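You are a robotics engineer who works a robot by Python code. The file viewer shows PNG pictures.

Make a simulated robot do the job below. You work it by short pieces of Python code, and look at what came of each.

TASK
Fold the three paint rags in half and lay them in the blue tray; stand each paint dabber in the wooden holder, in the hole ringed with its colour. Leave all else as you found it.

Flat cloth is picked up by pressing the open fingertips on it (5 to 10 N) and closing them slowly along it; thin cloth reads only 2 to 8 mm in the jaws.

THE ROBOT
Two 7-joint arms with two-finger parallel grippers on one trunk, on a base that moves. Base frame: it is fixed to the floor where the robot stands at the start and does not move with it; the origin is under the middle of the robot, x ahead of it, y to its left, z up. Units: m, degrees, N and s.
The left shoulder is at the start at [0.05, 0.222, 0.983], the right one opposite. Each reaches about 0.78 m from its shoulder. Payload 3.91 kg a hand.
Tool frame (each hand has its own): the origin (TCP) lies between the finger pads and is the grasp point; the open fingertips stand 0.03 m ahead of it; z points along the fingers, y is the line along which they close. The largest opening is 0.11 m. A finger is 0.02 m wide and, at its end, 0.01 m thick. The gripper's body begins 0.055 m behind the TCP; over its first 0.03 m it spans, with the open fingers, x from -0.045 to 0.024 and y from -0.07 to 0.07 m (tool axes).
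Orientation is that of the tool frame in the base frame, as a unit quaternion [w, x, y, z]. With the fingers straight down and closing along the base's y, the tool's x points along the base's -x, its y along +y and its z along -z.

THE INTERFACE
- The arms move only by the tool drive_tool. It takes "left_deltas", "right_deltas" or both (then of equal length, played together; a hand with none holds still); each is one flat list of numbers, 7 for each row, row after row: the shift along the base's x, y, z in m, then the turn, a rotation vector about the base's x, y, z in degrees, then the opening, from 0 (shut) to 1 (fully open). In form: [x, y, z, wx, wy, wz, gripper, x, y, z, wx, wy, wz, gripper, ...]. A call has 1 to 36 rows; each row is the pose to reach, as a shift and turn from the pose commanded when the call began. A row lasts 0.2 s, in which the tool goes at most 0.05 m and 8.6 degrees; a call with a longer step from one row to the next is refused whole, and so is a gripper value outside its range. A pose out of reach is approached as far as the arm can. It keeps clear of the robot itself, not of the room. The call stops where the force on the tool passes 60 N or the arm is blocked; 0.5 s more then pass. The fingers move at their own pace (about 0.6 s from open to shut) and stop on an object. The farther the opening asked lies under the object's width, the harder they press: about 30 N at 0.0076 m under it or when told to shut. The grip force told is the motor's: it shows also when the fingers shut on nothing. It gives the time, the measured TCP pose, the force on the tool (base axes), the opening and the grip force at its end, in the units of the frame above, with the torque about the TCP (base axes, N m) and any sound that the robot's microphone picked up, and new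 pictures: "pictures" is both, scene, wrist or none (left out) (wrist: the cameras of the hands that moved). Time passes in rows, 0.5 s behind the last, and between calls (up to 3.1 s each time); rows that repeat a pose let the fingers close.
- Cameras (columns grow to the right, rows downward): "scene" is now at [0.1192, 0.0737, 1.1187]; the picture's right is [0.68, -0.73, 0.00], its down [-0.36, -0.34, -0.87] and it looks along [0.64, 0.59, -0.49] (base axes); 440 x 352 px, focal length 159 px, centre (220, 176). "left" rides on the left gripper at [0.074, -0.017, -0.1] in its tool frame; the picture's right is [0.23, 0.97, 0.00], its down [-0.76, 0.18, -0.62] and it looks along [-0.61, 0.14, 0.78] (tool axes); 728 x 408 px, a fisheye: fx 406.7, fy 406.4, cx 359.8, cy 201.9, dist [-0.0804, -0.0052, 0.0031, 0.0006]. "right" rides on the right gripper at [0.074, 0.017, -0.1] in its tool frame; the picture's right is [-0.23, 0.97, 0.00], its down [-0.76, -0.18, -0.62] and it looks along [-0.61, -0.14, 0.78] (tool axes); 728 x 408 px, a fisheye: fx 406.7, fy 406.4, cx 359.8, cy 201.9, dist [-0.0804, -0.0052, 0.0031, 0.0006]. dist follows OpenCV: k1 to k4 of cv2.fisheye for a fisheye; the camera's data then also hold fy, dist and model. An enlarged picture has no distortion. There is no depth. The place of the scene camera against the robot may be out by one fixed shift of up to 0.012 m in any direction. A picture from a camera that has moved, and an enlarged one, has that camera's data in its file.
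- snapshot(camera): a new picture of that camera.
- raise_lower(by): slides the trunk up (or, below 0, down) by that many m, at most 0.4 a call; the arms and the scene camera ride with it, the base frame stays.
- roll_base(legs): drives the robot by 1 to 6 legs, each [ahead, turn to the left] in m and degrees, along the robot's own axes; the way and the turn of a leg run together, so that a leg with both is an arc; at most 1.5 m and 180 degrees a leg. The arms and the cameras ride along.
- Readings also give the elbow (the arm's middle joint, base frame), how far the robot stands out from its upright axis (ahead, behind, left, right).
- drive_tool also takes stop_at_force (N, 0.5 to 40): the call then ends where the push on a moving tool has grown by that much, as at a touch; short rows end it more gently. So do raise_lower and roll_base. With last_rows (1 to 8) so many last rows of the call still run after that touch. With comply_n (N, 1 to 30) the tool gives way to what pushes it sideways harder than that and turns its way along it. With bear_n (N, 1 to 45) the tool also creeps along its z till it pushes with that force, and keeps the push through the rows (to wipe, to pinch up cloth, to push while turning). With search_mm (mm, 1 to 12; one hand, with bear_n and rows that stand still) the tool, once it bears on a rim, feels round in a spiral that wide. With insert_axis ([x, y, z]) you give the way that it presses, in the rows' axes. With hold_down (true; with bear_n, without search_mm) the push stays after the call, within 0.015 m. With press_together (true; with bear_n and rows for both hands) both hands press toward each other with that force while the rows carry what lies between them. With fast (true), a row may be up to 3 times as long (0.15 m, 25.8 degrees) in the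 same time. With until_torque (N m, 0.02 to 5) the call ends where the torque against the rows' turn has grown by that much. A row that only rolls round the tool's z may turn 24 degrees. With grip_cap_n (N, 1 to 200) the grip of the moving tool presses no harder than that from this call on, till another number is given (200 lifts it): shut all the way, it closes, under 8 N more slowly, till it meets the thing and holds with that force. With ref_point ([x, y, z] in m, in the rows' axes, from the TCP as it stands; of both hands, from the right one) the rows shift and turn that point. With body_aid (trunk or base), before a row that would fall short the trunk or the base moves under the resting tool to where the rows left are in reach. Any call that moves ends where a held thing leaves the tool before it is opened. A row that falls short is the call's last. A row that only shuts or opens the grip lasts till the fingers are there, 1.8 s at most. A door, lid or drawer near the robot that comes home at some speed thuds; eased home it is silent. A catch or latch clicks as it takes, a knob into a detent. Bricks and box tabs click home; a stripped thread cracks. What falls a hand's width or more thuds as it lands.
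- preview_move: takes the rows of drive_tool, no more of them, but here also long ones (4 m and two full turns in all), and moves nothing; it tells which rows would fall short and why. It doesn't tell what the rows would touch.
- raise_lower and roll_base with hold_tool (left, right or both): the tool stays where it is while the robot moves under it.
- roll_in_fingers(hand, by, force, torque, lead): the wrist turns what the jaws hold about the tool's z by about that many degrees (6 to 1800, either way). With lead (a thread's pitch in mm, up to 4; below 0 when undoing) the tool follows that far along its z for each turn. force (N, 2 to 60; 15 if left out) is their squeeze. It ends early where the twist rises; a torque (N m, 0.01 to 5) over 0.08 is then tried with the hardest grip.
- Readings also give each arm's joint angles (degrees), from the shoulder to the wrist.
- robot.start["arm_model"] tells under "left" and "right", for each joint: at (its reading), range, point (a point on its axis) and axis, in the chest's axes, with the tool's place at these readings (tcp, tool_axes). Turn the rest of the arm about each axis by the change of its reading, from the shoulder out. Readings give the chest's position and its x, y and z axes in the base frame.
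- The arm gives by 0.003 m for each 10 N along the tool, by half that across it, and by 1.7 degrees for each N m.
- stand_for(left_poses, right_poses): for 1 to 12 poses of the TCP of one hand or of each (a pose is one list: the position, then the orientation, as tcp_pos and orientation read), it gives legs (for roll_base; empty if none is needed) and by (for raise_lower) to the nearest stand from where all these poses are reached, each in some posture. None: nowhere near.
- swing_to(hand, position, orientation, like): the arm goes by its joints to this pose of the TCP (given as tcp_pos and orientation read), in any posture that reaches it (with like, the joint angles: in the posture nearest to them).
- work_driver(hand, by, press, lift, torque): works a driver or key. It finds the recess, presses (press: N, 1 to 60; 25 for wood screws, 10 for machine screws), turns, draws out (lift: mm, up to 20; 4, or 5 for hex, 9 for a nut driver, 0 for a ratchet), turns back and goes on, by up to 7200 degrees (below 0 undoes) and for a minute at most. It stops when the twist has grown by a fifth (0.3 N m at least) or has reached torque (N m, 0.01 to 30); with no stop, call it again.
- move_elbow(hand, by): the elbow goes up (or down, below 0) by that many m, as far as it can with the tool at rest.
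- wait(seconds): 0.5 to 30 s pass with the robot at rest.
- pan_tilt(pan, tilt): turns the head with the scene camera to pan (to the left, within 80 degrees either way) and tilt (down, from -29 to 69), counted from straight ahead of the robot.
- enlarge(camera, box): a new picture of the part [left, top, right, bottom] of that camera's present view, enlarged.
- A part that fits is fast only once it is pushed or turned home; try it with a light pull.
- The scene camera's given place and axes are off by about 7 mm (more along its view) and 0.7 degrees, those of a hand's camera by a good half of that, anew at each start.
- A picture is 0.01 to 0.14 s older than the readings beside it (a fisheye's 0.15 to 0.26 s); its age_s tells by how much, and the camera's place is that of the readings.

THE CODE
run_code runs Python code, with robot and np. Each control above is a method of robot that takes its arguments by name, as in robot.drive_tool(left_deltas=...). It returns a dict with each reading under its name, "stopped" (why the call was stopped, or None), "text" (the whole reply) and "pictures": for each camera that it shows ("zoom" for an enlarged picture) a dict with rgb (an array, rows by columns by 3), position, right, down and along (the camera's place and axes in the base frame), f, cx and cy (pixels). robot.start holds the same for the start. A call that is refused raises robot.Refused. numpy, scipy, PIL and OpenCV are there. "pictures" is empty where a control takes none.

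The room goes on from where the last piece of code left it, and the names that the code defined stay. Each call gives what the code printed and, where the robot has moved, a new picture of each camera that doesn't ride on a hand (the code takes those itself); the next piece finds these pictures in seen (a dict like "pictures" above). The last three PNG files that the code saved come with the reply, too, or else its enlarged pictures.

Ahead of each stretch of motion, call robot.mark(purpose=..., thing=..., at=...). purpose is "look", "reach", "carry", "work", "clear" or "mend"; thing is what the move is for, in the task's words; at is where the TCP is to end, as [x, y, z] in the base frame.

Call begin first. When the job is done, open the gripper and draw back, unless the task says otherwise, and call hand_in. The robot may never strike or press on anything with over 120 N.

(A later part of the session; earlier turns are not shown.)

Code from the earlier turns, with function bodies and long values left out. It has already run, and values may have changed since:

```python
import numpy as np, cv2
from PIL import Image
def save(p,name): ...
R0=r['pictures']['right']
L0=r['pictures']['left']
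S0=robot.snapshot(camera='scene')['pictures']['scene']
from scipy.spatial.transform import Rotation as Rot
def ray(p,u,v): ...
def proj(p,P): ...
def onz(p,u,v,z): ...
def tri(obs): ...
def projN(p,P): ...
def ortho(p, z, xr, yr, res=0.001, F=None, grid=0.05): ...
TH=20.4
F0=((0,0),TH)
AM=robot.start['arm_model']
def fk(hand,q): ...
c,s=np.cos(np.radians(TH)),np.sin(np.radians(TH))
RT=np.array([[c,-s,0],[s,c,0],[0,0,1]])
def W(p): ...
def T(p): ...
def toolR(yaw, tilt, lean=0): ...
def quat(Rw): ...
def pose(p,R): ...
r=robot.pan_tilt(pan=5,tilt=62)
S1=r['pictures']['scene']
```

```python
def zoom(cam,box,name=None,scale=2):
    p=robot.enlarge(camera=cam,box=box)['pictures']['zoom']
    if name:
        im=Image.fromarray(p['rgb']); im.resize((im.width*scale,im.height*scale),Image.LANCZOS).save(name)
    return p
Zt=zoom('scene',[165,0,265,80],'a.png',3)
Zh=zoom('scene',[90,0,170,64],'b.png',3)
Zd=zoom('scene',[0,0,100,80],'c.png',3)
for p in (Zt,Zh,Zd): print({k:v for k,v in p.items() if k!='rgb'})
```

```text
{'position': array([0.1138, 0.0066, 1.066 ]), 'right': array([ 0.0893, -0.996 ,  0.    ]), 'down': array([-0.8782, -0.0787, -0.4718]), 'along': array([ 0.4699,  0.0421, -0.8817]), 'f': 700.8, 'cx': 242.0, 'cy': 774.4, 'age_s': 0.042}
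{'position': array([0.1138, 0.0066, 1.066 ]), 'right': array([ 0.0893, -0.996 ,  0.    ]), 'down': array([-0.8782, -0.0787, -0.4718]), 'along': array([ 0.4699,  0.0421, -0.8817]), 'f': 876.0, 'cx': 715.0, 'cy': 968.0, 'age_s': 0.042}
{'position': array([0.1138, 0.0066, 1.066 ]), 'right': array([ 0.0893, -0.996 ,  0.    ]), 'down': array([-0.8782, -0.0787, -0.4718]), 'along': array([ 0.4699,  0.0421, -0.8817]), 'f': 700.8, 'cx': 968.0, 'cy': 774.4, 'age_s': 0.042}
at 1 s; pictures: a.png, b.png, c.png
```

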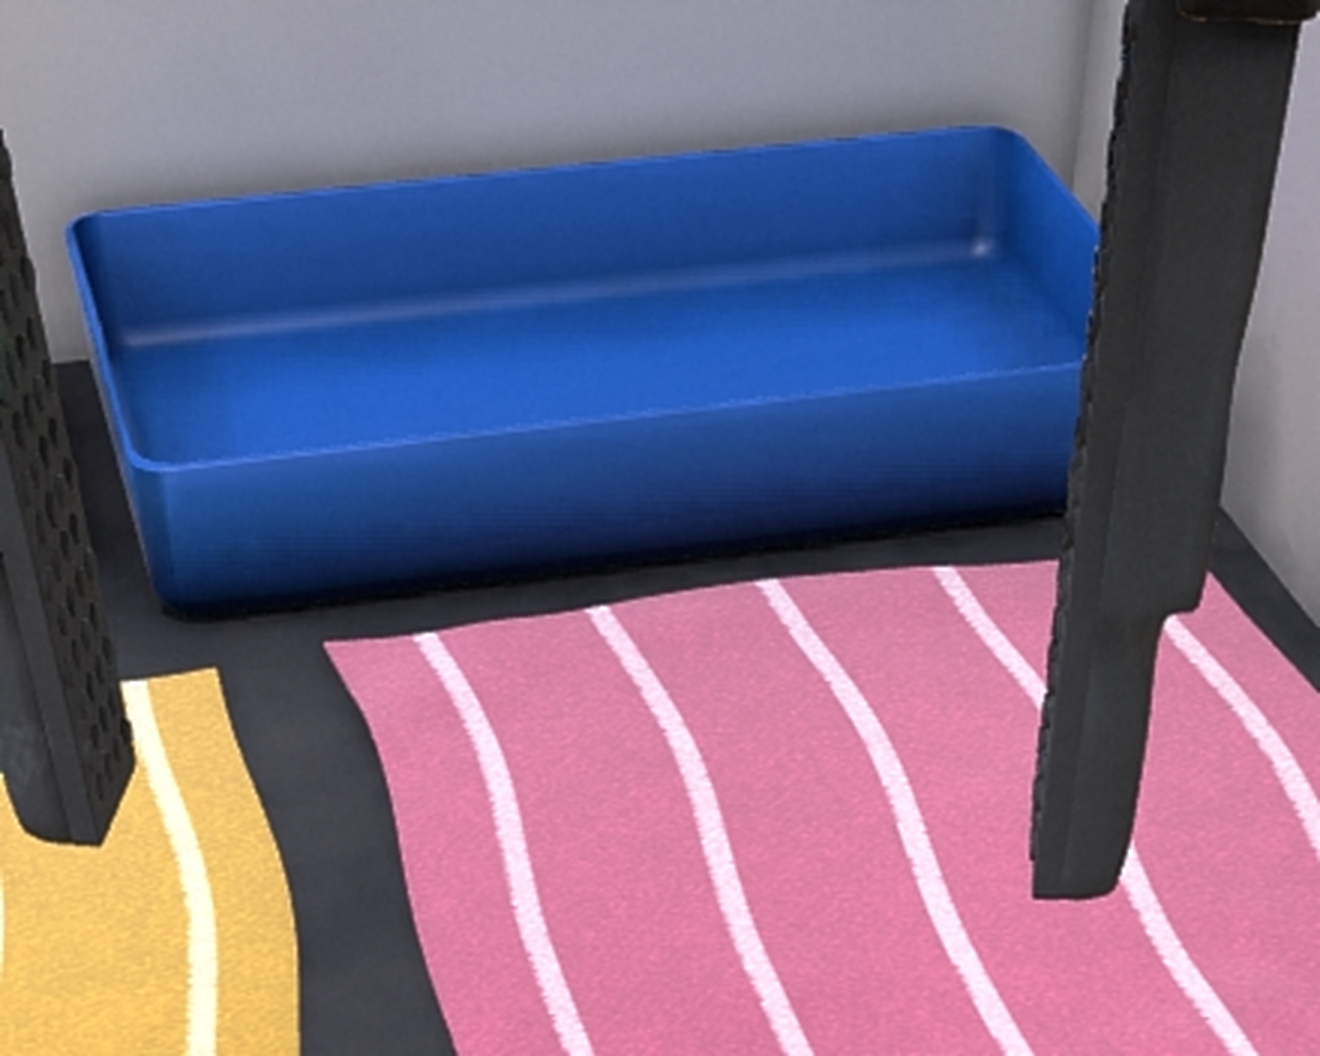

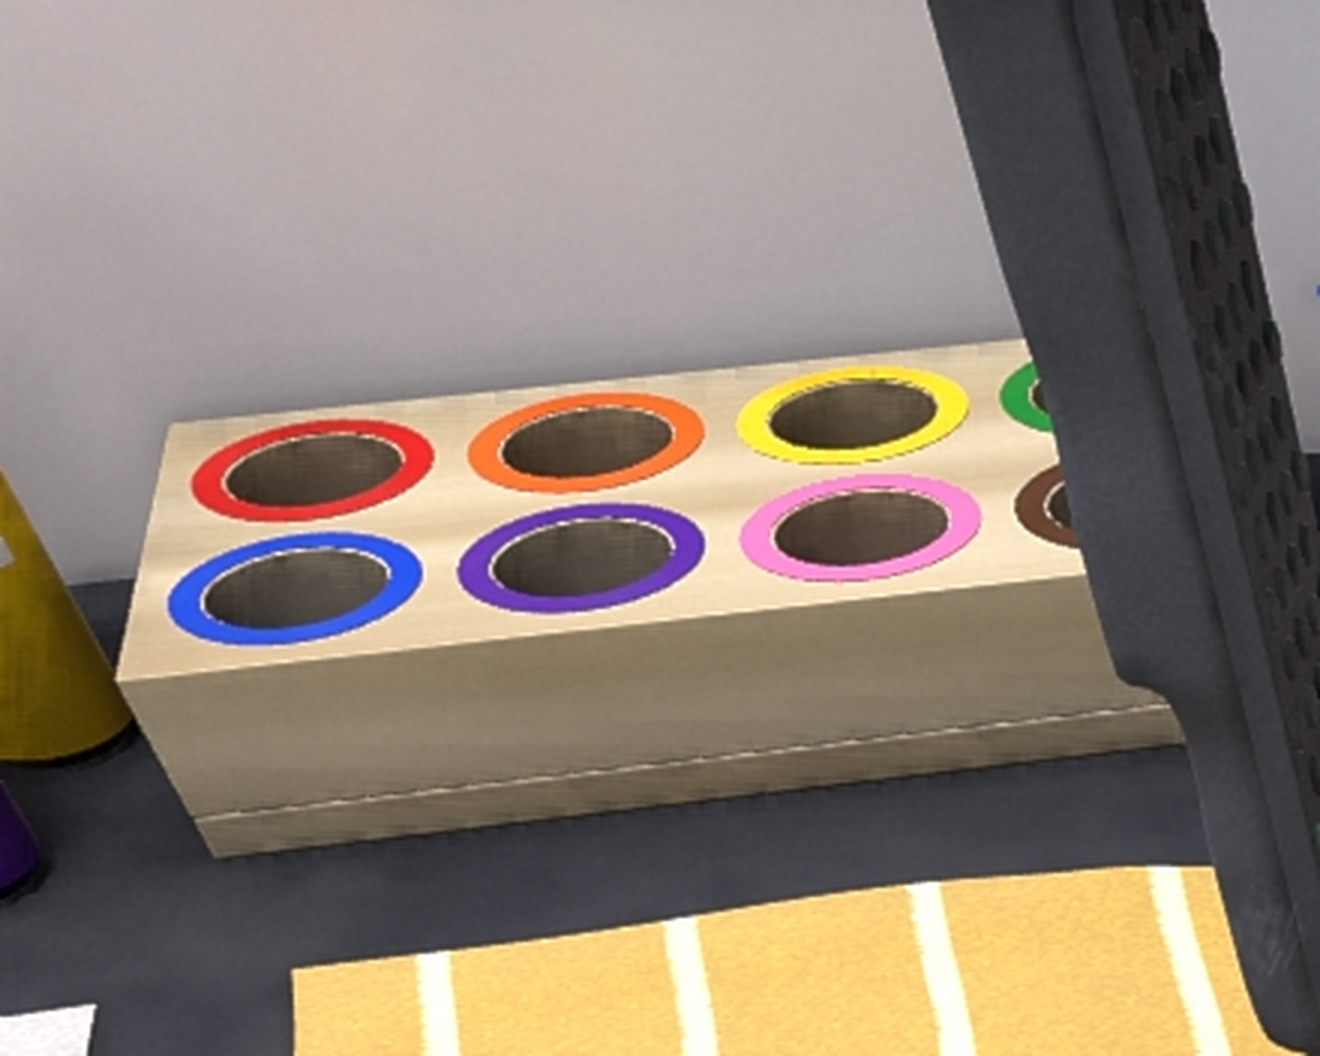

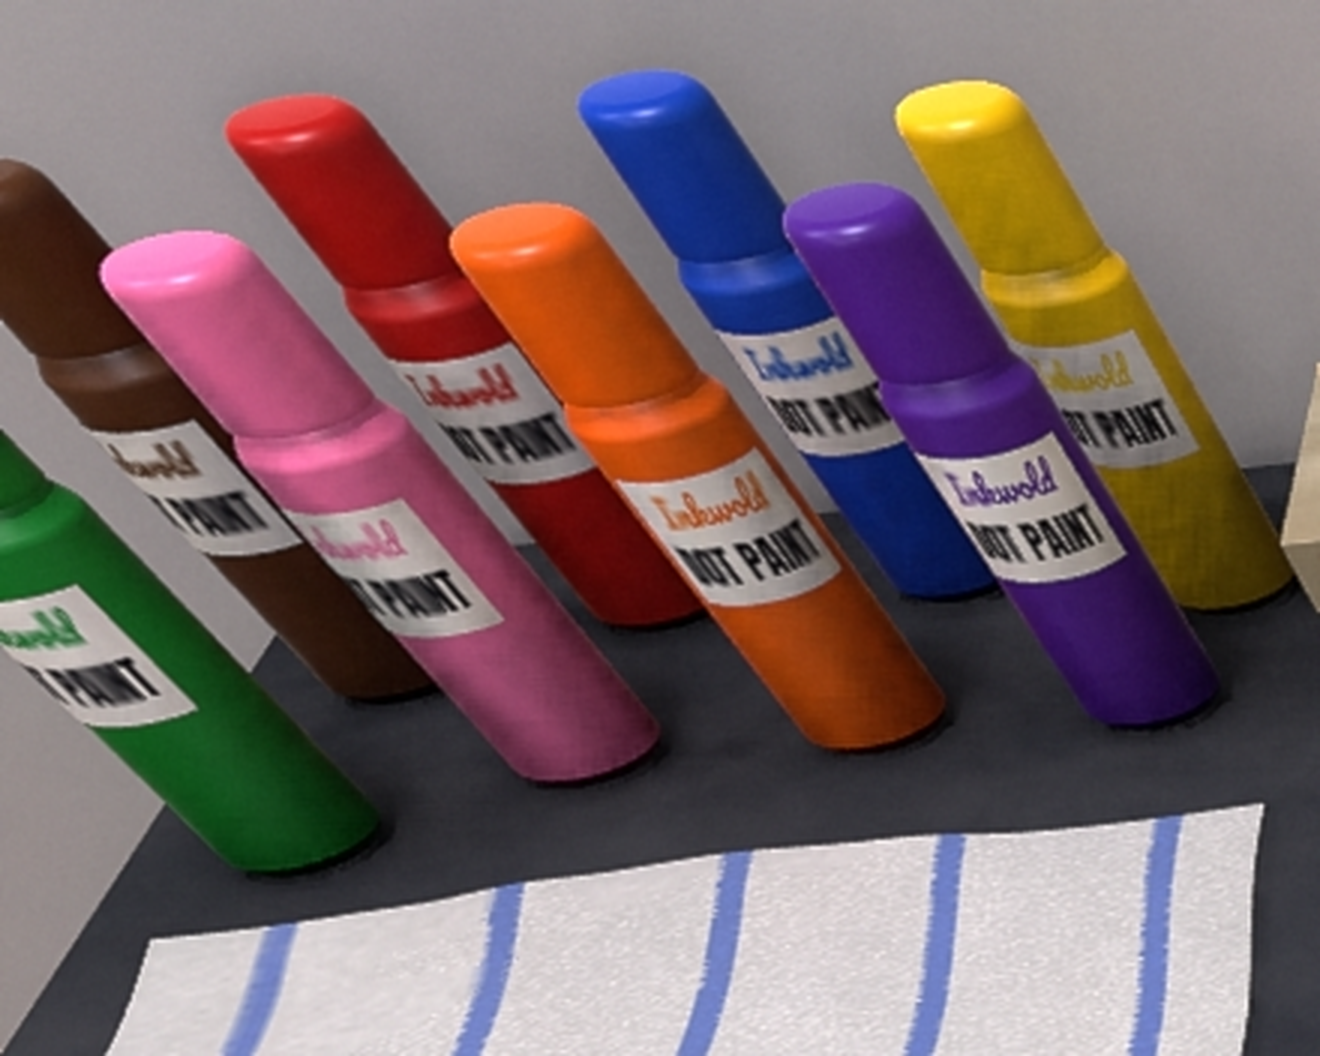

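```python
ZT=0.77
def tz(p,u,v,z,s=3): return T(onz(p,u/s,v/s,z))
print('tray bottom near',tz(Zt,175,618,ZT),tz(Zt,1060,512,ZT))
for h in (0.035,0.04,0.045,0.05):
    print(h,'rim near',tz(Zt,165,470,ZT+h),tz(Zt,1080,365,ZT+h),'far',tz(Zt,100,211,ZT+h),tz(Zt,985,125,ZT+h),'left',tz(Zt,68,235,ZT+h),tz(Zt,128,450,ZT+h),'right',tz(Zt,1030,143,ZT+h),tz(Zt,1097,230,ZT+h))
print('table back',tz(Zt,70,361,ZT),'table right',tz(Zt,1225,510,ZT),tz(Zt,1319,622,ZT))
print('pink far-left',tz(Zt,324,642,ZT),'yellow far-right',tz(Zt,216,668,ZT))
print('holder bottom',tz(Zh,215,857,ZT),tz(Zh,1180,742,ZT))
for h in (0.03,0.035,0.04):
    print(h,tz(Zh,117,682,ZT+h),tz(Zh,1082,576,ZT+h),tz(Zh,171,423,ZT+h))
print('hole blue',tz(Zh,205,598,ZT+.035),tz(Zh,388,577,ZT+.035))
print('dabber bottom orange',tz(Zd,812,740,ZT),tz(Zd,946,705,ZT))
for h in (0.11,0.12,0.13,0.14): print(h,tz(Zd,520,227,ZT+h),tz(Zd,877,712,ZT))
print('wall floor',tz(S1,780,610,0),tz(S1,700,395,0.07),tz(S1,880,850,0))
print('table corner',tz(S1,876,247,ZT))
```

```text
tray bottom near [ 0.8291 -0.0691  0.77  ] [ 0.8227 -0.331   0.77  ]
0.035 rim near [ 0.8234 -0.0737  0.805 ] [ 0.8189 -0.3304  0.805 ] far [ 0.9976 -0.0786  0.805 ] [ 0.9906 -0.3601  0.805 ] left [ 0.9824 -0.0671  0.805 ] [ 0.8376 -0.0657  0.805 ] right [ 0.9729 -0.3692  0.805 ] [ 0.9043 -0.3667  0.805 ]
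0.04 rim near [ 0.8097 -0.0729  0.81  ] [ 0.8053 -0.3247  0.81  ] far [ 0.9806 -0.0778  0.81  ] [ 0.9737 -0.3539  0.81  ] left [ 0.9657 -0.0665  0.81  ] [ 0.8236 -0.0651  0.81  ] right [ 0.9564 -0.3628  0.81  ] [ 0.8891 -0.3603  0.81  ]
0.045 rim near [ 0.7961 -0.0721  0.815 ] [ 0.7917 -0.3191  0.815 ] far [ 0.9635 -0.0769  0.815 ] [ 0.9568 -0.3476  0.815 ] left [ 0.9489 -0.0658  0.815 ] [ 0.8097 -0.0645  0.815 ] right [ 0.9398 -0.3563  0.815 ] [ 0.8739 -0.3539  0.815 ]
0.05 rim near [ 0.7824 -0.0714  0.82  ] [ 0.7781 -0.3134  0.82  ] far [ 0.9465 -0.076   0.82  ] [ 0.9399 -0.3414  0.82  ] left [ 0.9322 -0.0652  0.82  ] [ 0.7957 -0.0639  0.82  ] right [ 0.9233 -0.3499  0.82  ] [ 0.8586 -0.3475  0.82  ]
table back [ 1.0017 -0.0604  0.77  ] table right [ 0.811  -0.3787  0.77  ] [ 0.7419 -0.3795  0.77  ]
pink far-left [ 0.8047 -0.1072  0.77  ] yellow far-right [ 0.7985 -0.076   0.77  ]
holder bottom [0.8637 0.1986 0.77  ] [ 0.8596 -0.0102  0.77  ]
0.03 [0.868  0.1999 0.8   ] [0.8633 0.001  0.8   ] [0.9967 0.1988 0.8   ]
0.035 [0.8537 0.1955 0.805 ] [0.8491 0.0003 0.805 ] [0.98   0.1944 0.805 ]
0.04 [0.8394 0.1911 0.81  ] [ 0.8349 -0.0003  0.81  ] [0.9633 0.19   0.81  ]
hole blue [0.888  0.1807 0.805 ] [0.8878 0.1437 0.805 ]
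dabber bottom orange [0.8724 0.338  0.77  ] [0.8825 0.3063 0.77  ]
0.11 [0.8334 0.3002 0.88  ] [0.8835 0.3237 0.77  ]
0.12 [0.7945 0.2823 0.89  ] [0.8835 0.3237 0.77  ]
0.13 [0.7555 0.2643 0.9   ] [0.8835 0.3237 0.77  ]
0.14 [0.7166 0.2464 0.91  ] [0.8835 0.3237 0.77  ]
wall floor [ 0.3781 -0.3952  0.    ] [ 0.9979 -0.3915  0.07  ] [-0.1037 -0.3995  0.    ]
table corner [ 0.5185 -0.3749  0.77  ]
at 1 s; pictures: none, as the robot has not moved
```

```python
from scipy.optimize import least_squares
RNG=np.array(AM['left']['range'])
def fkq(hand,q):
    # fast clean model
    sg=1 if hand=='left' else -1
    P=np.array([[.05,.1578*sg,0],[.05,.2222*sg,0],[.05,.2222*sg,-.0894],[.07,.2222*sg,-.2976],[.05,.2222*sg,-.3897],[.05,.2222*sg,-.5856],[.05,.2222*sg,-.6406]])
    A=np.array([[0,-1,0],[sg,0,0],[0,0,sg],[0,-1,0],[0,0,sg],[0,-1,0],[0,0,sg]],float)
    R=np.eye(3);t=np.zeros(3);pts=np.zeros((7,3));axs=np.zeros((7,3))
    for i in range(7):
        p=R@P[i]+t;a=R@A[i];pts[i]=p;axs[i]=a
        th=np.radians(q[i]);K=np.array([[0,-a[2],a[1]],[a[2],0,-a[0]],[-a[1],a[0],0]])
        Ri=np.eye(3)+np.sin(th)*K+(1-np.cos(th))*K@K
        R=Ri@R;t=Ri@(t-p)+p
    return R@np.array([.05,.2222*sg,-.7756])+t,R@np.diag([-1.,1,-1]),pts,axs
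for h in('left','right'): print(fkq(h,AM[h]['at'])[0],AM[h]['tcp'],fkq(h,AM[h]['at'])[1].round(2))
def jac(p,pts,axs): return np.vstack([np.cross(axs,p-pts).T,axs.T])
def ik(hand,pt,Rt,q0,it=60,clip=True):
    q=np.array(q0,float)
    for _ in range(it):
        p,R,pts,axs=fkq(hand,q); e=np.r_[pt-p,Rot.from_matrix(Rt@R.T).as_rotvec()*0.3]
        if np.linalg.norm(e)<1e-5: break
        J=jac(p,pts,axs);J[3:]*=0.3
        dq=J.T@np.linalg.solve(J@J.T+1e-4*np.eye(6),e); m=np.abs(dq).max()
        if m>0.3: dq*=0.3/m
        q+=np.degrees(dq)
        if clip: q=np.clip(q,RNG[:,0],RNG[:,1])
    return q,np.linalg.norm(e)
def chest(st):
    Rc=Rot.from_euler('z',st[2],degrees=True).as_matrix(); return np.array([st[0],st[1],st[3]]),Rc
def family(hand,pT,RTt,st,n=24):
    # analytic-ish: sweep the elbow around the shoulder-wrist line
    c,Rc=chest(st); pt=Rc.T@(np.array(pT)-c); Rt=Rc.T@RTt; sg=1 if hand=='left' else -1
    S=np.array([.05,.2222*sg,0]); Wr=pt-0.19*Rt[:,2]; d=np.linalg.norm(Wr-S); L1,L2=.29827,.2887
    if d>L1+L2-0.002: return d,[]
    u=(Wr-S)/d; a=(L1*L1-L2*L2+d*d)/(2*d); rad=np.sqrt(L1*L1-a*a)
    dn=np.array([0,0,-1.]);dn-=u*(dn@u);dn/=np.linalg.norm(dn); out=np.cross(u,dn)*sg
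    q4=180-np.degrees(np.arccos((L1*L1+L2*L2-d*d)/(2*L1*L2)))+np.degrees(np.arctan2(.02,.2976)+np.arctan2(.02,.288))*-1*1
    res=[]
    for sw in np.arange(-30,181,210/n):
        E=S+a*u+rad*(np.cos(np.radians(sw))*dn+np.sin(np.radians(sw))*out)
        # upper-arm frame
        e1=(E-S)/L1; nrm=np.cross(E-S,Wr-E); nrm/=np.linalg.norm(nrm)
        l1=np.array([.02,0,-.2976])/L1; ln=np.array([0,-1.,0])
        R3=np.c_[e1,nrm,np.cross(e1,nrm)]@np.c_[l1,ln,np.cross(l1,ln)].T
        e2=(Wr-E)/L2; l2=np.array([-.02,0,-.288])/L2
        R4=np.c_[e2,nrm,np.cross(e2,nrm)]@np.c_[l2,ln,np.cross(l2,ln)].T
        q4=-np.degrees(Rot.from_matrix(R3.T@R4).as_rotvec()[1])
        a1,a2,a3=Rot.from_matrix(R3).as_euler('YXZ',degrees=True)
        b1,b2,b3=Rot.from_matrix(R4.T@Rt@np.diag([-1.,1,-1])).as_euler('ZYZ',degrees=True)
        wr=lambda x:(x+180)%360-180
        for (x1,x2,x3) in ((a1,a2,a3),(wr(a1+180),wr(180-a2),wr(a3+180))):
            for (y1,y2,y3) in ((b1,b2,b3),(wr(b1+180),-b2,wr(b3+180))):
                q=np.array([-x1,x2*sg,x3*sg,q4,y1*sg,-y2,y3*sg]); mg=np.minimum(q-RNG[:,0],RNG[:,1]-q).min()
                if mg>0: res.append((sw,q,c+Rc@E,mg))
    return d,res
def show(hand,p,R,st):
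    d,res=family(hand,p,R,st,14); print(hand,p,'d=%.3f'%d)
    for sw,q,E,mg in res: print('   sw %4.0f'%sw,q.round(0),'E',E.round(2),'mg %.0f'%mg)
    return res
res=show('right',[0.665,-0.33,0.8],toolR(-90,0),(0.32,0.06,-18,0.983))
c_,Rc=chest((0.32,0.06,-18,0.983)); print(c_+Rc@fkq('right',res[0][1])[0])
res=show('right',[0.665,-0.33,0.8],toolR(-90,0),(0.32,0.06,-18,1.13))
```

```text
[0.3379 0.4167 0.0187] [0.3379, 0.4167, 0.0187] [[-1.  0. -0.]
 [ 0.  1.  0.]
 [ 0.  0. -1.]]
[ 0.4009  0.0426 -0.0414] [0.4009, 0.0425, -0.0414] [[-1. -0. -0.]
 [-0.  1.  0.]
 [ 0.  0. -1.]]
right [0.665, -0.33, 0.8] d=0.401
   sw   60 [  57.   47.  -44.  102.   71. -114.  114.] E [ 0.41 -0.42  0.88] mg 1
   sw   60 [  57.   47.  -44.  102. -109.  114.  -66.] E [ 0.41 -0.42  0.88] mg 1
   sw   75 [  72.   53.  -65.  102.   81. -102.  117.] E [ 0.4  -0.44  0.93] mg 13
   sw   75 [ 72.  53. -65. 102. -99. 102. -63.] E [ 0.4  -0.44  0.93] mg 13
   sw   90 [ 91.  56. -90. 102.  91. -91. 118.] E [ 0.4  -0.45  0.99] mg 24
   sw   90 [ 91.  56. -90. 102. -89.  91. -62.] E [ 0.4  -0.45  0.99] mg 24
   sw  105 [ 110.   53. -116.  102.  100.  -79.  117.] E [ 0.4  -0.44  1.04] mg 31
   sw  105 [ 110.   53. -116.  102.  -80.   79.  -63.] E [ 0.4  -0.44  1.04] mg 31
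   sw  120 [ 125.   46. -136.  102.  110.  -68.  114.] E [ 0.41 -0.42  1.09] mg 11
   sw  120 [ 125.   46. -136.  102.  -70.   68.  -66.] E [ 0.41 -0.42  1.09] mg 11
   sw  120 [-55. 134.  44. 102. 110. -68. 114.] E [ 0.41 -0.42  1.09] mg 11
   sw  120 [-55. 134.  44. 102. -70.  68. -66.] E [ 0.41 -0.42  1.09] mg 11
   sw  135 [-46. 143.  28. 102. 122. -57. 108.] E [ 0.42 -0.39  1.14] mg 4
   sw  135 [-46. 143.  28. 102. -58.  57. -72.] E [ 0.42 -0.39  1.14] mg 4
[ 0.665 -0.33   0.8  ]
right [0.665, -0.33, 0.8] d=0.425
   sw  -30 [  30.  -18.   27.   95.  -31. -113.   42.] E [ 0.48 -0.13  0.89] mg 2
   sw  -30 [  30.  -18.   27.   95.  149.  113. -138.] E [ 0.48 -0.13  0.89] mg 2
   sw   30 [  26.   24.  -16.   95.   31. -113.   90.] E [ 0.39 -0.32  0.89] mg 2
   sw   30 [  26.   24.  -16.   95. -149.  113.  -90.] E [ 0.39 -0.32  0.89] mg 2
   sw   45 [  31.   34.  -28.   95.   44. -106.   99.] E [ 0.39 -0.36  0.92] mg 9
   sw   45 [  31.   34.  -28.   95. -136.  106.  -81.] E [ 0.39 -0.36  0.92] mg 9
   sw   60 [ 39.  43. -44.  95.  56. -98. 107.] E [ 0.39 -0.4   0.96] mg 17
   sw   60 [  39.   43.  -44.   95. -124.   98.  -73.] E [ 0.39 -0.4   0.96] mg 17
   sw   75 [ 52.  49. -63.  95.  66. -88. 112.] E [ 0.39 -0.42  1.01] mg 27
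   sw   75 [  52.   49.  -63.   95. -114.   88.  -68.] E [ 0.39 -0.42  1.01] mg 27
   sw   90 [ 68.  52. -87.  95.  75. -77. 116.] E [ 0.41 -0.44  1.06] mg 38
   sw   90 [  68.   52.  -87.   95. -105.   77.  -64.] E [ 0.41 -0.44  1.06] mg 38
   sw  105 [  86.   51. -111.   95.   85.  -66.  118.] E [ 0.42 -0.44  1.11] mg 36
   sw  105 [  86.   51. -111.   95.  -95.   66.  -62.] E [ 0.42 -0.44  1.11] mg 36
   sw  120 [  99.   45. -131.   95.   95.  -55.  118.] E [ 0.45 -0.42  1.15] mg 16
   sw  120 [  99.   45. -131.   95.  -85.   55.  -62.] E [ 0.45 -0.42  1.15] mg 16
at 1 s; pictures: none, as the robot has not moved
```

```python
def brief(hand,p,R,st):
    d,res=family(hand,p,R,st,14); print(hand,p,'d=%.3f'%d)
    for sw,q,E,mg in res:
        if sw<=75 and q[0]>-30 and q[5]*(1 if hand=='right' else -1)*SG>0 and sw%30==0: print('   sw %4.0f'%sw,q.round(0),'E',E.round(2),'mg %.0f'%mg)
SG=1
stW=(0.315,0.07,25,1.20); stA=(0.315,0.07,-18,1.20)
brief('left',[0.665,0.425,0.8],toolR(-90,0),stW)
brief('right',[0.665,0.235,0.8],toolR(-90,0),stW)
brief('left',[0.665,0.145,0.8],toolR(-90,0),stA)
brief('right',[0.665,-0.045,0.8],toolR(-90,0),stA)
brief('left',[0.665,-0.14,0.8],toolR(-90,0),stA)
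for p,t in (([0.92,0,0.95],45),([0.835,0,0.82],35)):
    brief('left',[p[0],-0.12,p[2]],toolR(-90,t),stA)
    brief('right',[p[0],-0.31,p[2]],toolR(-90,t),stA)
brief('left',[0.93,-0.02,0.87],toolR(0,25),stA)
brief('left',[0.92,0.43,0.86],toolR(0,25),stA)
```

```text
left [0.665, 0.425, 0.8] d=0.470
   sw  -30 [  25.  -22.   18.   82.  -27. -100. -128.] E [0.43 0.26 0.96] mg 1
   sw    0 [  23.   -3.   -6.   82.    0. -105. -108.] E [0.4  0.34 0.93] mg 10
   sw   30 [  29.   16.  -30.   82.   27. -100.  -89.] E [0.38 0.42 0.96] mg 15
   sw   60 [ 44.  29. -59.  82.  51. -88. -73.] E [0.39 0.49 1.01] mg 27
right [0.665, 0.235, 0.8] d=0.456
   sw   30 [  31.    4.  -53.   86. -153.  102.  -11.] E [ 0.6  -0.04  0.95] mg 11
   sw   60 [  49.   12.  -78.   86. -130.   89.    5.] E [ 0.68 -0.05  1.01] mg 26
left [0.665, 0.145, 0.8] d=0.337
   sw    0 [  -6.    1.   -9.  118.    0. -112.  -63.] E [0.42 0.27 0.9 ] mg 3
   sw   30 [   2.   25.  -28.  118.   24. -106.  -36.] E [0.49 0.37 0.93] mg 9
   sw   60 [ 22.  44. -56. 118.  43. -92. -14.] E [0.58 0.42 1.  ] mg 23
right [0.665, -0.045, 0.8] d=0.441
   sw   30 [  29.    5.  -55.   90. -153.  103.  -52.] E [ 0.44 -0.22  0.94] mg 11
   sw   60 [  48.   14.  -80.   90. -130.   89.  -35.] E [ 0.49 -0.27  1.01] mg 26
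left [0.665, -0.14, 0.8] d=0.513
   sw    0 [ 26. -22. -37.  66.   0. -99. -30.] E [0.52 0.11 0.96] mg 1
   sw   30 [ 38. -11. -59.  66.  27. -95. -14.] E [0.59 0.14 0.98] mg 12
   sw   60 [ 54.  -6. -82.  66.  53. -85.  -1.] E [0.64 0.15 1.03] mg 17
left [0.92, -0.12, 0.95] d=0.537
   sw    0 [ 46. -22. -20.  56. -33. -75. -43.] E [0.59 0.09 1.02] mg 1
   sw   30 [ 54. -11. -44.  56.  -9. -80. -29.] E [0.64 0.13 1.04] mg 12
   sw   60 [ 65.  -3. -70.  56.  15. -79. -15.] E [0.68 0.15 1.08] mg 20
right [0.92, -0.31, 0.95] d=0.528
   sw   30 [  52.   14.  -27.   60. -148.   59.  -93.] E [ 0.5  -0.29  1.03] mg 16
   sw   60 [  62.   24.  -57.   60. -130.   49.  -78.] E [ 0.5  -0.34  1.08] mg 34
left [0.835, -0.12, 0.82] d=0.535
   sw    0 [ 32. -20. -29.  56. -28. -73. -34.] E [0.55 0.11 0.98] mg 3
   sw   30 [ 42. -10. -53.  56.  -6. -77. -20.] E [0.6  0.14 0.99] mg 13
   sw   60 [ 54.  -4. -78.  56.  17. -76.  -5.] E [0.65 0.15 1.03] mg 19
right [0.835, -0.31, 0.82] d=0.510
   sw   30 [  34.   17.  -25.   67. -151.   59.  -94.] E [ 0.44 -0.28  0.97] mg 13
   sw   60 [  45.   29.  -54.   67. -136.   49.  -77.] E [ 0.44 -0.34  1.02] mg 28
left [0.93, -0.02, 0.87] d=0.531
   sw    0 [ 43. -11. -12.  58. -14. -82.  34.] E [0.61 0.14 1.  ] mg 12
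   sw   30 [ 49.   2. -38.  58.  10. -82.  49.] E [0.65 0.19 1.02] mg 25
   sw   60 [ 60.  11. -66.  58.  34. -77.  63.] E [0.69 0.22 1.06] mg 34
left [0.92, 0.43, 0.86] d=0.471
   sw  -30 [ 37.   5.  56.  81. -13. -86. -40.] E [0.62 0.25 0.97] mg 28
   sw    0 [ 23.  18.  36.  81.   9. -87. -20.] E [0.58 0.33 0.95] mg 28
   sw   30 [ 14.  35.  17.  81.  30. -80.  -2.] E [0.56 0.41 0.97] mg 35
   sw   60 [ 11.  54.  -4.  81.  48. -68.  14.] E [0.56 0.48 1.03] mg 47
at 1 s; pictures: none, as the robot has not moved
```

```python
def state(r):
    global ST
    ST=r
    b=r['robot x, y, heading']; c=T(r['chest position'])
    print('t',r['t'],'stopped',r['stopped'],'| base T',T([b[0],b[1],0])[:2],round(b[2]-TH,1),'chest',c, 'snd',[k+':'+str(r[k]) for k in r if 'sound' in k or 'heard' in k])
    for h in('left','right'):
        print(' ',h,'tcp',T(r[h+'_tcp_pos']),'F',np.round(T(r[h+'_ft_force']),1),'gap',r[h+'_finger_gap'],r[h+'_finger_force'],'elb',np.round(T(r[h+'_elbow']),3),'q',r[h+'_joint angles'])
robot.mark(purpose='reach',thing='white paint rag',at=[float(x) for x in W([0.655,0.275,1.15])])
r=robot.roll_base(legs=[[0.0,20.7],[0.323,25.0]]); state(r)
if not r['stopped']:
    r=robot.raise_lower(by=0.21); state(r)
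print(r['text'])
```

```text
t 4.9 stopped None | base T [0.3099 0.0676] 25.5 chest [0.311  0.0711 0.9829] snd []
  left tcp [0.4374 0.5922 1.0016] F [ 0.1  0.5 -0.2] gap 0.11 0.1 elb [0.162 0.52  1.148] q [4.2, 122.9, 9.8, 100.5, 125.0, -96.4, 14.2]
  right tcp [0.6547 0.2812 0.9411] F [-1.   0.3  0.9] gap 0.11 0.1 elb [0.708 0.    1.091] q [111.2, 6.1, -87.8, 83.4, -69.4, 96.6, -101.2]
t 9.1 stopped the arm was blocked (the scanner: something stands in the trunk's way); the commanded pose is now the measured one | base T [0.3104 0.0679] 25.5 chest [0.3115 0.0712 1.1805] snd []
  left tcp [0.4378 0.5922 1.1992] F [ 0.4 -0.6 -0.6] gap 0.11 0.0 elb [0.162 0.52  1.346] q [4.2, 122.8, 9.7, 100.6, 125.1, -96.4, 14.2]
  right tcp [0.6554 0.2815 1.1386] F [1.2 0.3 0.3] gap 0.11 0.1 elb [0.708 0.    1.288] q [111.1, 6.1, -87.8, 83.4, -69.5, 96.6, -101.2]
t: 9.1
left_tcp_pos: [0.2039, 0.7077, 1.1992]
left_orientation: [0.0, -0.389, 0.921, 0.0]
left_ft_force: [0.6, -0.4, -0.6]
left_moment: [0.16, 0.07, -0.22]
left_finger_gap: 0.11
left_finger_force: 0.0
left_joint angles: [4.2, 122.8, 9.7, 100.6, 125.1, -96.4, 14.2]
left_elbow: [-0.03, 0.544, 1.346]
right_tcp_pos: [0.5162, 0.4923, 1.1386]
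right_orientation: [-0.001, -0.39, 0.921, 0.0]
right_ft_force: [1.0, 0.7, 0.3]
right_moment: [0.02, 0.11, 0.13]
right_finger_gap: 0.11
right_finger_force: 0.1
right_joint angles: [111.1, 6.1, -87.8, 83.4, -69.5, 96.6, -101.2]
right_elbow: [0.663, 0.247, 1.288]
trunk travel left (down, up): [-0.423, 0.059]
robot x, y, heading: [0.2673, 0.1718, 45.9]
stands out: [0.45, 0.29, 0.54, 0.29]
chest position: [0.2672, 0.1753, 1.1805]
chest axes: [[0.6969, 0.7172, -0.0001], [-0.7172, 0.6969, 0.0], [0.0, 0.0001, 1.0]]
head pan, tilt: [5.1, 61.9]
stops so far: 1
stopped: the arm was blocked (the scanner: something stands in the trunk's way); the commanded pose is now the measured one
at 9 s; pictures: scene
```

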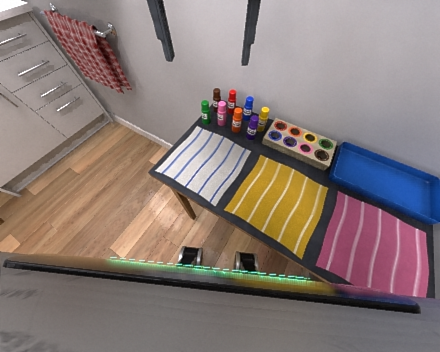

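```python
S2=robot.snapshot(camera='scene')['pictures']['scene']; print({k:v for k,v in S2.items() if k!='rgb'})
Zw=zoom('scene',[140,110,270,214],None)
Image.fromarray(ortho(Zw,0.77,(0.48,0.88),(0.12,0.52),res=0.0005,F=F0)).save('a.png')
R2=robot.snapshot(camera='right')['pictures']['right']; L2=robot.snapshot(camera='left')['pictures']['left']
Image.fromarray(ortho(R2,0.77,(0.48,0.88),(0.12,0.52),res=0.0005,F=F0)).save('b.png')
Image.fromarray(np.vstack([R2['rgb'],L2['rgb']])).save('c.png')
```

```text
{'position': array([0.3417, 0.2615, 1.2636]), 'right': array([ 0.7765, -0.6301,  0.    ]), 'down': array([-0.5556, -0.6847, -0.4716]), 'along': array([ 0.2972,  0.3662, -0.8818]), 'f': 159.3, 'cx': 220.0, 'cy': 176.0, 'age_s': 0.042}
at 9 s; pictures: a.png, b.png, c.png
```

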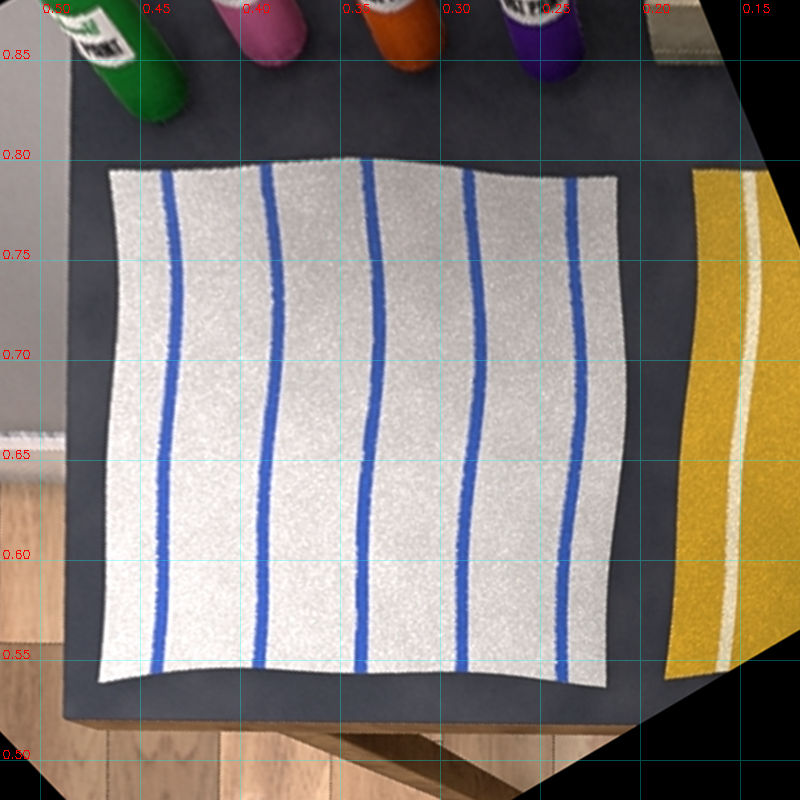

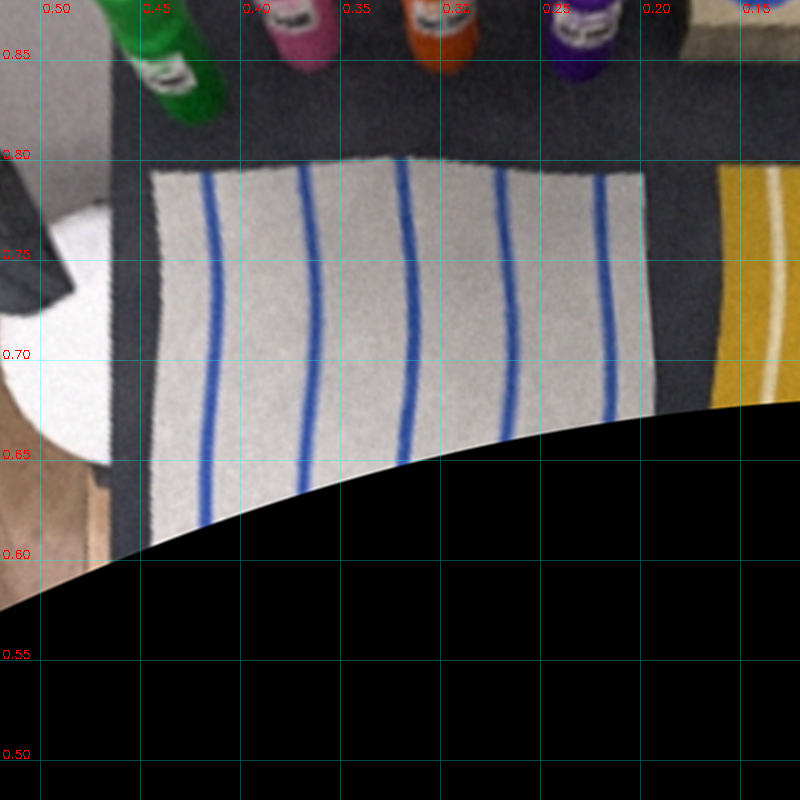

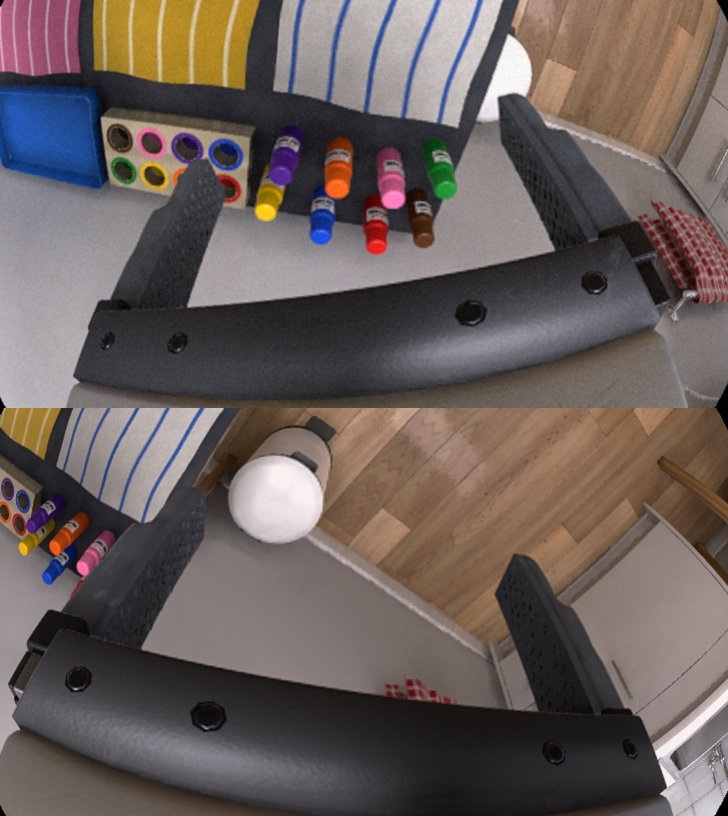

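```python
def stand():
    c=T(ST['chest position']); ax=np.array(ST['chest axes'])[0]; return (c[0],c[1],np.degrees(np.arctan2(ax[1],ax[0]))-TH,c[2])
print(stand())
def pick(hand,p,R,sw,qref,st=None):
    d,res=family(hand,p,R,st or stand(),42)
    res=[x for x in res if abs(x[0]-sw)<2.6]
    return min(res,key=lambda x:np.abs(x[1]-np.array(qref)).sum()) if res else None
def jpath(hand,q0,q1,st=None):
    c,Rc=chest(st or stand())
    for a in np.linspace(0,1,7):
        p,R,pts,_=fkq(hand,np.array(q0)*(1-a)+np.array(q1)*a); print('   ',(c+Rc@p).round(3),'z',(Rc@R[:,2]).round(2),'E',(c+Rc@pts[3]).round(2))
for h,p in (('right',[0.666,0.227,0.88]),('left',[0.669,0.413,0.88])):
    for sw in (30,40,50,60):
        x=pick(h,p,toolR(-90,0),sw,ST[h+'_joint angles']); print(h,sw,None if x is None else (x[1].round(0),x[2].round(2),round(x[3])))
    x=pick(h,p,toolR(-90,0),50,ST[h+'_joint angles']); jpath(h,ST[h+'_joint angles'],x[1])
```

```text
(np.float64(0.3115464274877476), np.float64(0.07116708171353957), np.float64(25.422448509453787), np.float64(1.1805))
right 30 None
right 40 (array([  43.,    8.,  -56.,   99., -138.,  113.,    0.]), array([ 0.65, -0.04,  0.97]), 2)
right 50 (array([  49.,   12.,  -63.,   99., -129.,  108.,    6.]), array([ 0.68, -0.05,  0.99]), 7)
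right 60 (array([  56.,   15.,  -72.,   99., -122.,  101.,   10.]), array([ 0.7 , -0.06,  1.02]), 14)
    [0.655 0.282 1.138] z [-0. -0. -1.] E [0.71 0.   1.29]
    [0.665 0.28  1.093] z [-0.   -0.01 -1.  ] E [0.72 0.   1.24]
    [0.671 0.277 1.048] z [-0.01 -0.   -1.  ] E [ 0.73 -0.    1.19]
    [0.674 0.271 1.004] z [-0.01  0.01 -1.  ] E [ 0.73 -0.01  1.13]
    [0.674 0.261 0.962] z [-0.01  0.01 -1.  ] E [ 0.72 -0.02  1.08]
    [0.671 0.247 0.92 ] z [-0.01  0.01 -1.  ] E [ 0.7  -0.03  1.04]
    [0.666 0.227 0.88 ] z [ 0. -0. -1.] E [ 0.68 -0.05  0.99]
left 30 None
left 40 (array([  41.,   21.,  -38.,   91.,   42., -111.,  -76.]), array([0.4 , 0.46, 0.98]), 4)
left 50 (array([  47.,   26.,  -48.,   91.,   50., -106.,  -71.]), array([0.4 , 0.49, 1.  ]), 9)
left 60 (array([  53.,   30.,  -58.,   91.,   58., -100.,  -67.]), array([0.4 , 0.51, 1.03]), 15)
    [0.438 0.592 1.199] z [-0. -0. -1.] E [0.16 0.52 1.35]
    [0.414 0.638 1.129] z [ 0.03 -0.07 -1.  ] E [0.14 0.55 1.27]
    [0.421 0.65  1.043] z [ 0.03 -0.14 -0.99] E [0.15 0.57 1.19]
    [0.459 0.628 0.962] z [-0.   -0.2  -0.98] E [0.19 0.57 1.11]
    [0.521 0.577 0.903] z [-0.04 -0.2  -0.98] E [0.25 0.56 1.05]
    [0.596 0.503 0.875] z [-0.06 -0.13 -0.99] E [0.32 0.53 1.01]
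    [0.669 0.413 0.88 ] z [ 0.  0. -1.] E [0.4  0.49 1.  ]
at 9 s; pictures: none, as the robot has not moved
```

```python
def Wl(p): return [float(x) for x in W(p)]
RP=toolR(-90,0)
for h,p in (('right',[0.666,0.227,0.875]),('left',[0.669,0.413,0.875])):
    x=pick(h,p,RP,60,ST[h+'_joint angles'])
    robot.mark(purpose='reach',thing='white paint rag',at=Wl(p))
    r=robot.swing_to(hand=h,position=Wl(p),orientation=quat(RT@RP),like=[float(v) for v in x[1]]); state(r)
    if r['stopped']: break
R3=robot.snapshot(camera='right')['pictures']['right']; L3=robot.snapshot(camera='left')['pictures']['left']
Image.fromarray(np.vstack([R3['rgb'],L3['rgb']])).save('c.png')
Image.fromarray(np.hstack([ortho(p,0.77,(0.48,0.88),(0.12,0.52),res=0.0006,F=F0) for p in (L3,R3)])).save('b.png')
```

```text
t 11.8 stopped None | base T [0.3104 0.0678] 25.5 chest [0.3114 0.071  1.1815] snd []
  left tcp [0.4378 0.5922 1.1999] F [-0.7 -0.1  0.3] gap 0.11 0.0 elb [0.162 0.521 1.347] q [4.2, 122.8, 9.7, 100.6, 125.0, -96.4, 14.2]
  right tcp [0.6671 0.2271 0.8753] F [-1.3 -1.   1.9] gap 0.11 0.0 elb [ 0.7   -0.057  1.023] q [56.0, 15.3, -72.6, 97.9, -121.9, 100.4, 10.2]
t 15.5 stopped None | base T [0.3104 0.0679] 25.5 chest [0.3115 0.0712 1.1819] snd []
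  left tcp [0.6699 0.4129 0.8746] F [0.2 0.6 0.2] gap 0.11 0.0 elb [0.4   0.508 1.029] q [52.6, 30.1, -58.3, 90.1, 57.9, -99.3, -67.1]
  right tcp [0.6661 0.227  0.8749] F [-1.2 -0.1  1.1] gap 0.11 0.1 elb [ 0.699 -0.056  1.023] q [56.0, 15.3, -72.7, 98.0, -121.9, 100.4, 10.2]
at 15 s; pictures: scene, c.png, b.png
```

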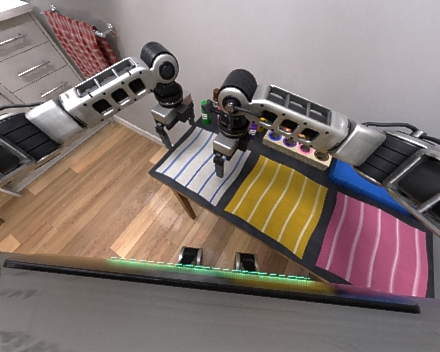

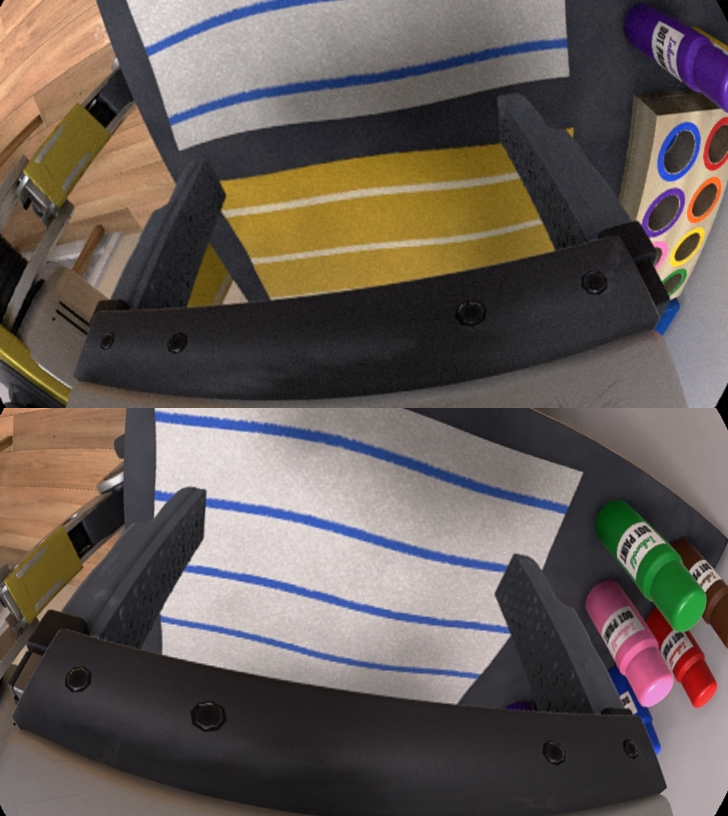

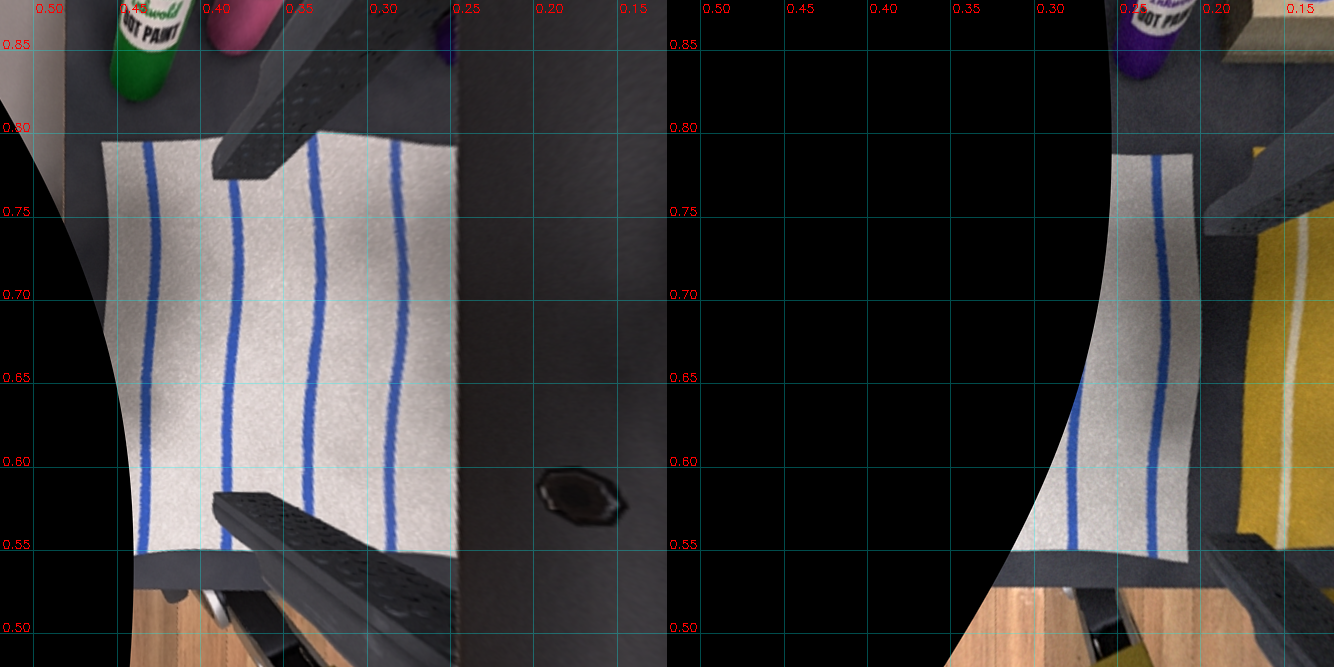

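```python
FZ={}
for key,cam,box in (('Ra','right',[160,140,260,240]),('Rb','right',[470,75,570,175]),('La','left',[145,60,245,160]),('Lb','left',[470,125,570,225])):
    FZ[key]=robot.enlarge(camera=cam,box=box)['pictures']['zoom']
    print(key,FZ[key]['rgb'].shape,{k:v for k,v in FZ[key].items() if k!='rgb'})
def gam(im,g=0.55): return (255*(np.asarray(im)/255.)**g).astype(np.uint8)
Image.fromarray(gam(np.vstack([np.hstack([FZ['Ra']['rgb'],FZ['Rb']['rgb']]),np.hstack([FZ['La']['rgb'],FZ['Lb']['rgb']])]))).save('a.png')
ST3=ST
```

```text
Ra (728, 728, 3) {'position': array([0.5348, 0.5188, 0.9747]), 'right': array([0.9921, 0.1261, 0.002 ]), 'down': array([ 0.0974, -0.7755,  0.6238]), 'along': array([ 0.0803, -0.6186, -0.7816]), 'f': 2403.3, 'cx': 1333.5, 'cy': 444.4, 'age_s': 0.228}
Rb (728, 728, 3) {'position': array([0.5348, 0.5188, 0.9747]), 'right': array([0.9921, 0.1261, 0.002 ]), 'down': array([ 0.0974, -0.7755,  0.6238]), 'along': array([ 0.0803, -0.6186, -0.7816]), 'f': 2169.7, 'cx': -607.9, 'cy': 841.8, 'age_s': 0.228}
La (728, 728, 3) {'position': array([0.4418, 0.6834, 0.975 ]), 'right': array([ 0.8332,  0.553 , -0.0001]), 'down': array([ 0.4321, -0.6509,  0.6242]), 'along': array([ 0.3451, -0.5202, -0.7812]), 'f': 2086.4, 'cx': 1340.3, 'cy': 919.0, 'age_s': 0.171}
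Lb (728, 728, 3) {'position': array([0.4418, 0.6834, 0.975 ]), 'right': array([ 0.8332,  0.553 , -0.0001]), 'down': array([ 0.4321, -0.6509,  0.6242]), 'along': array([ 0.3451, -0.5202, -0.7812]), 'f': 2308.0, 'cx': -646.7, 'cy': 541.3, 'age_s': 0.171}
at 15 s; pictures: a.png
```

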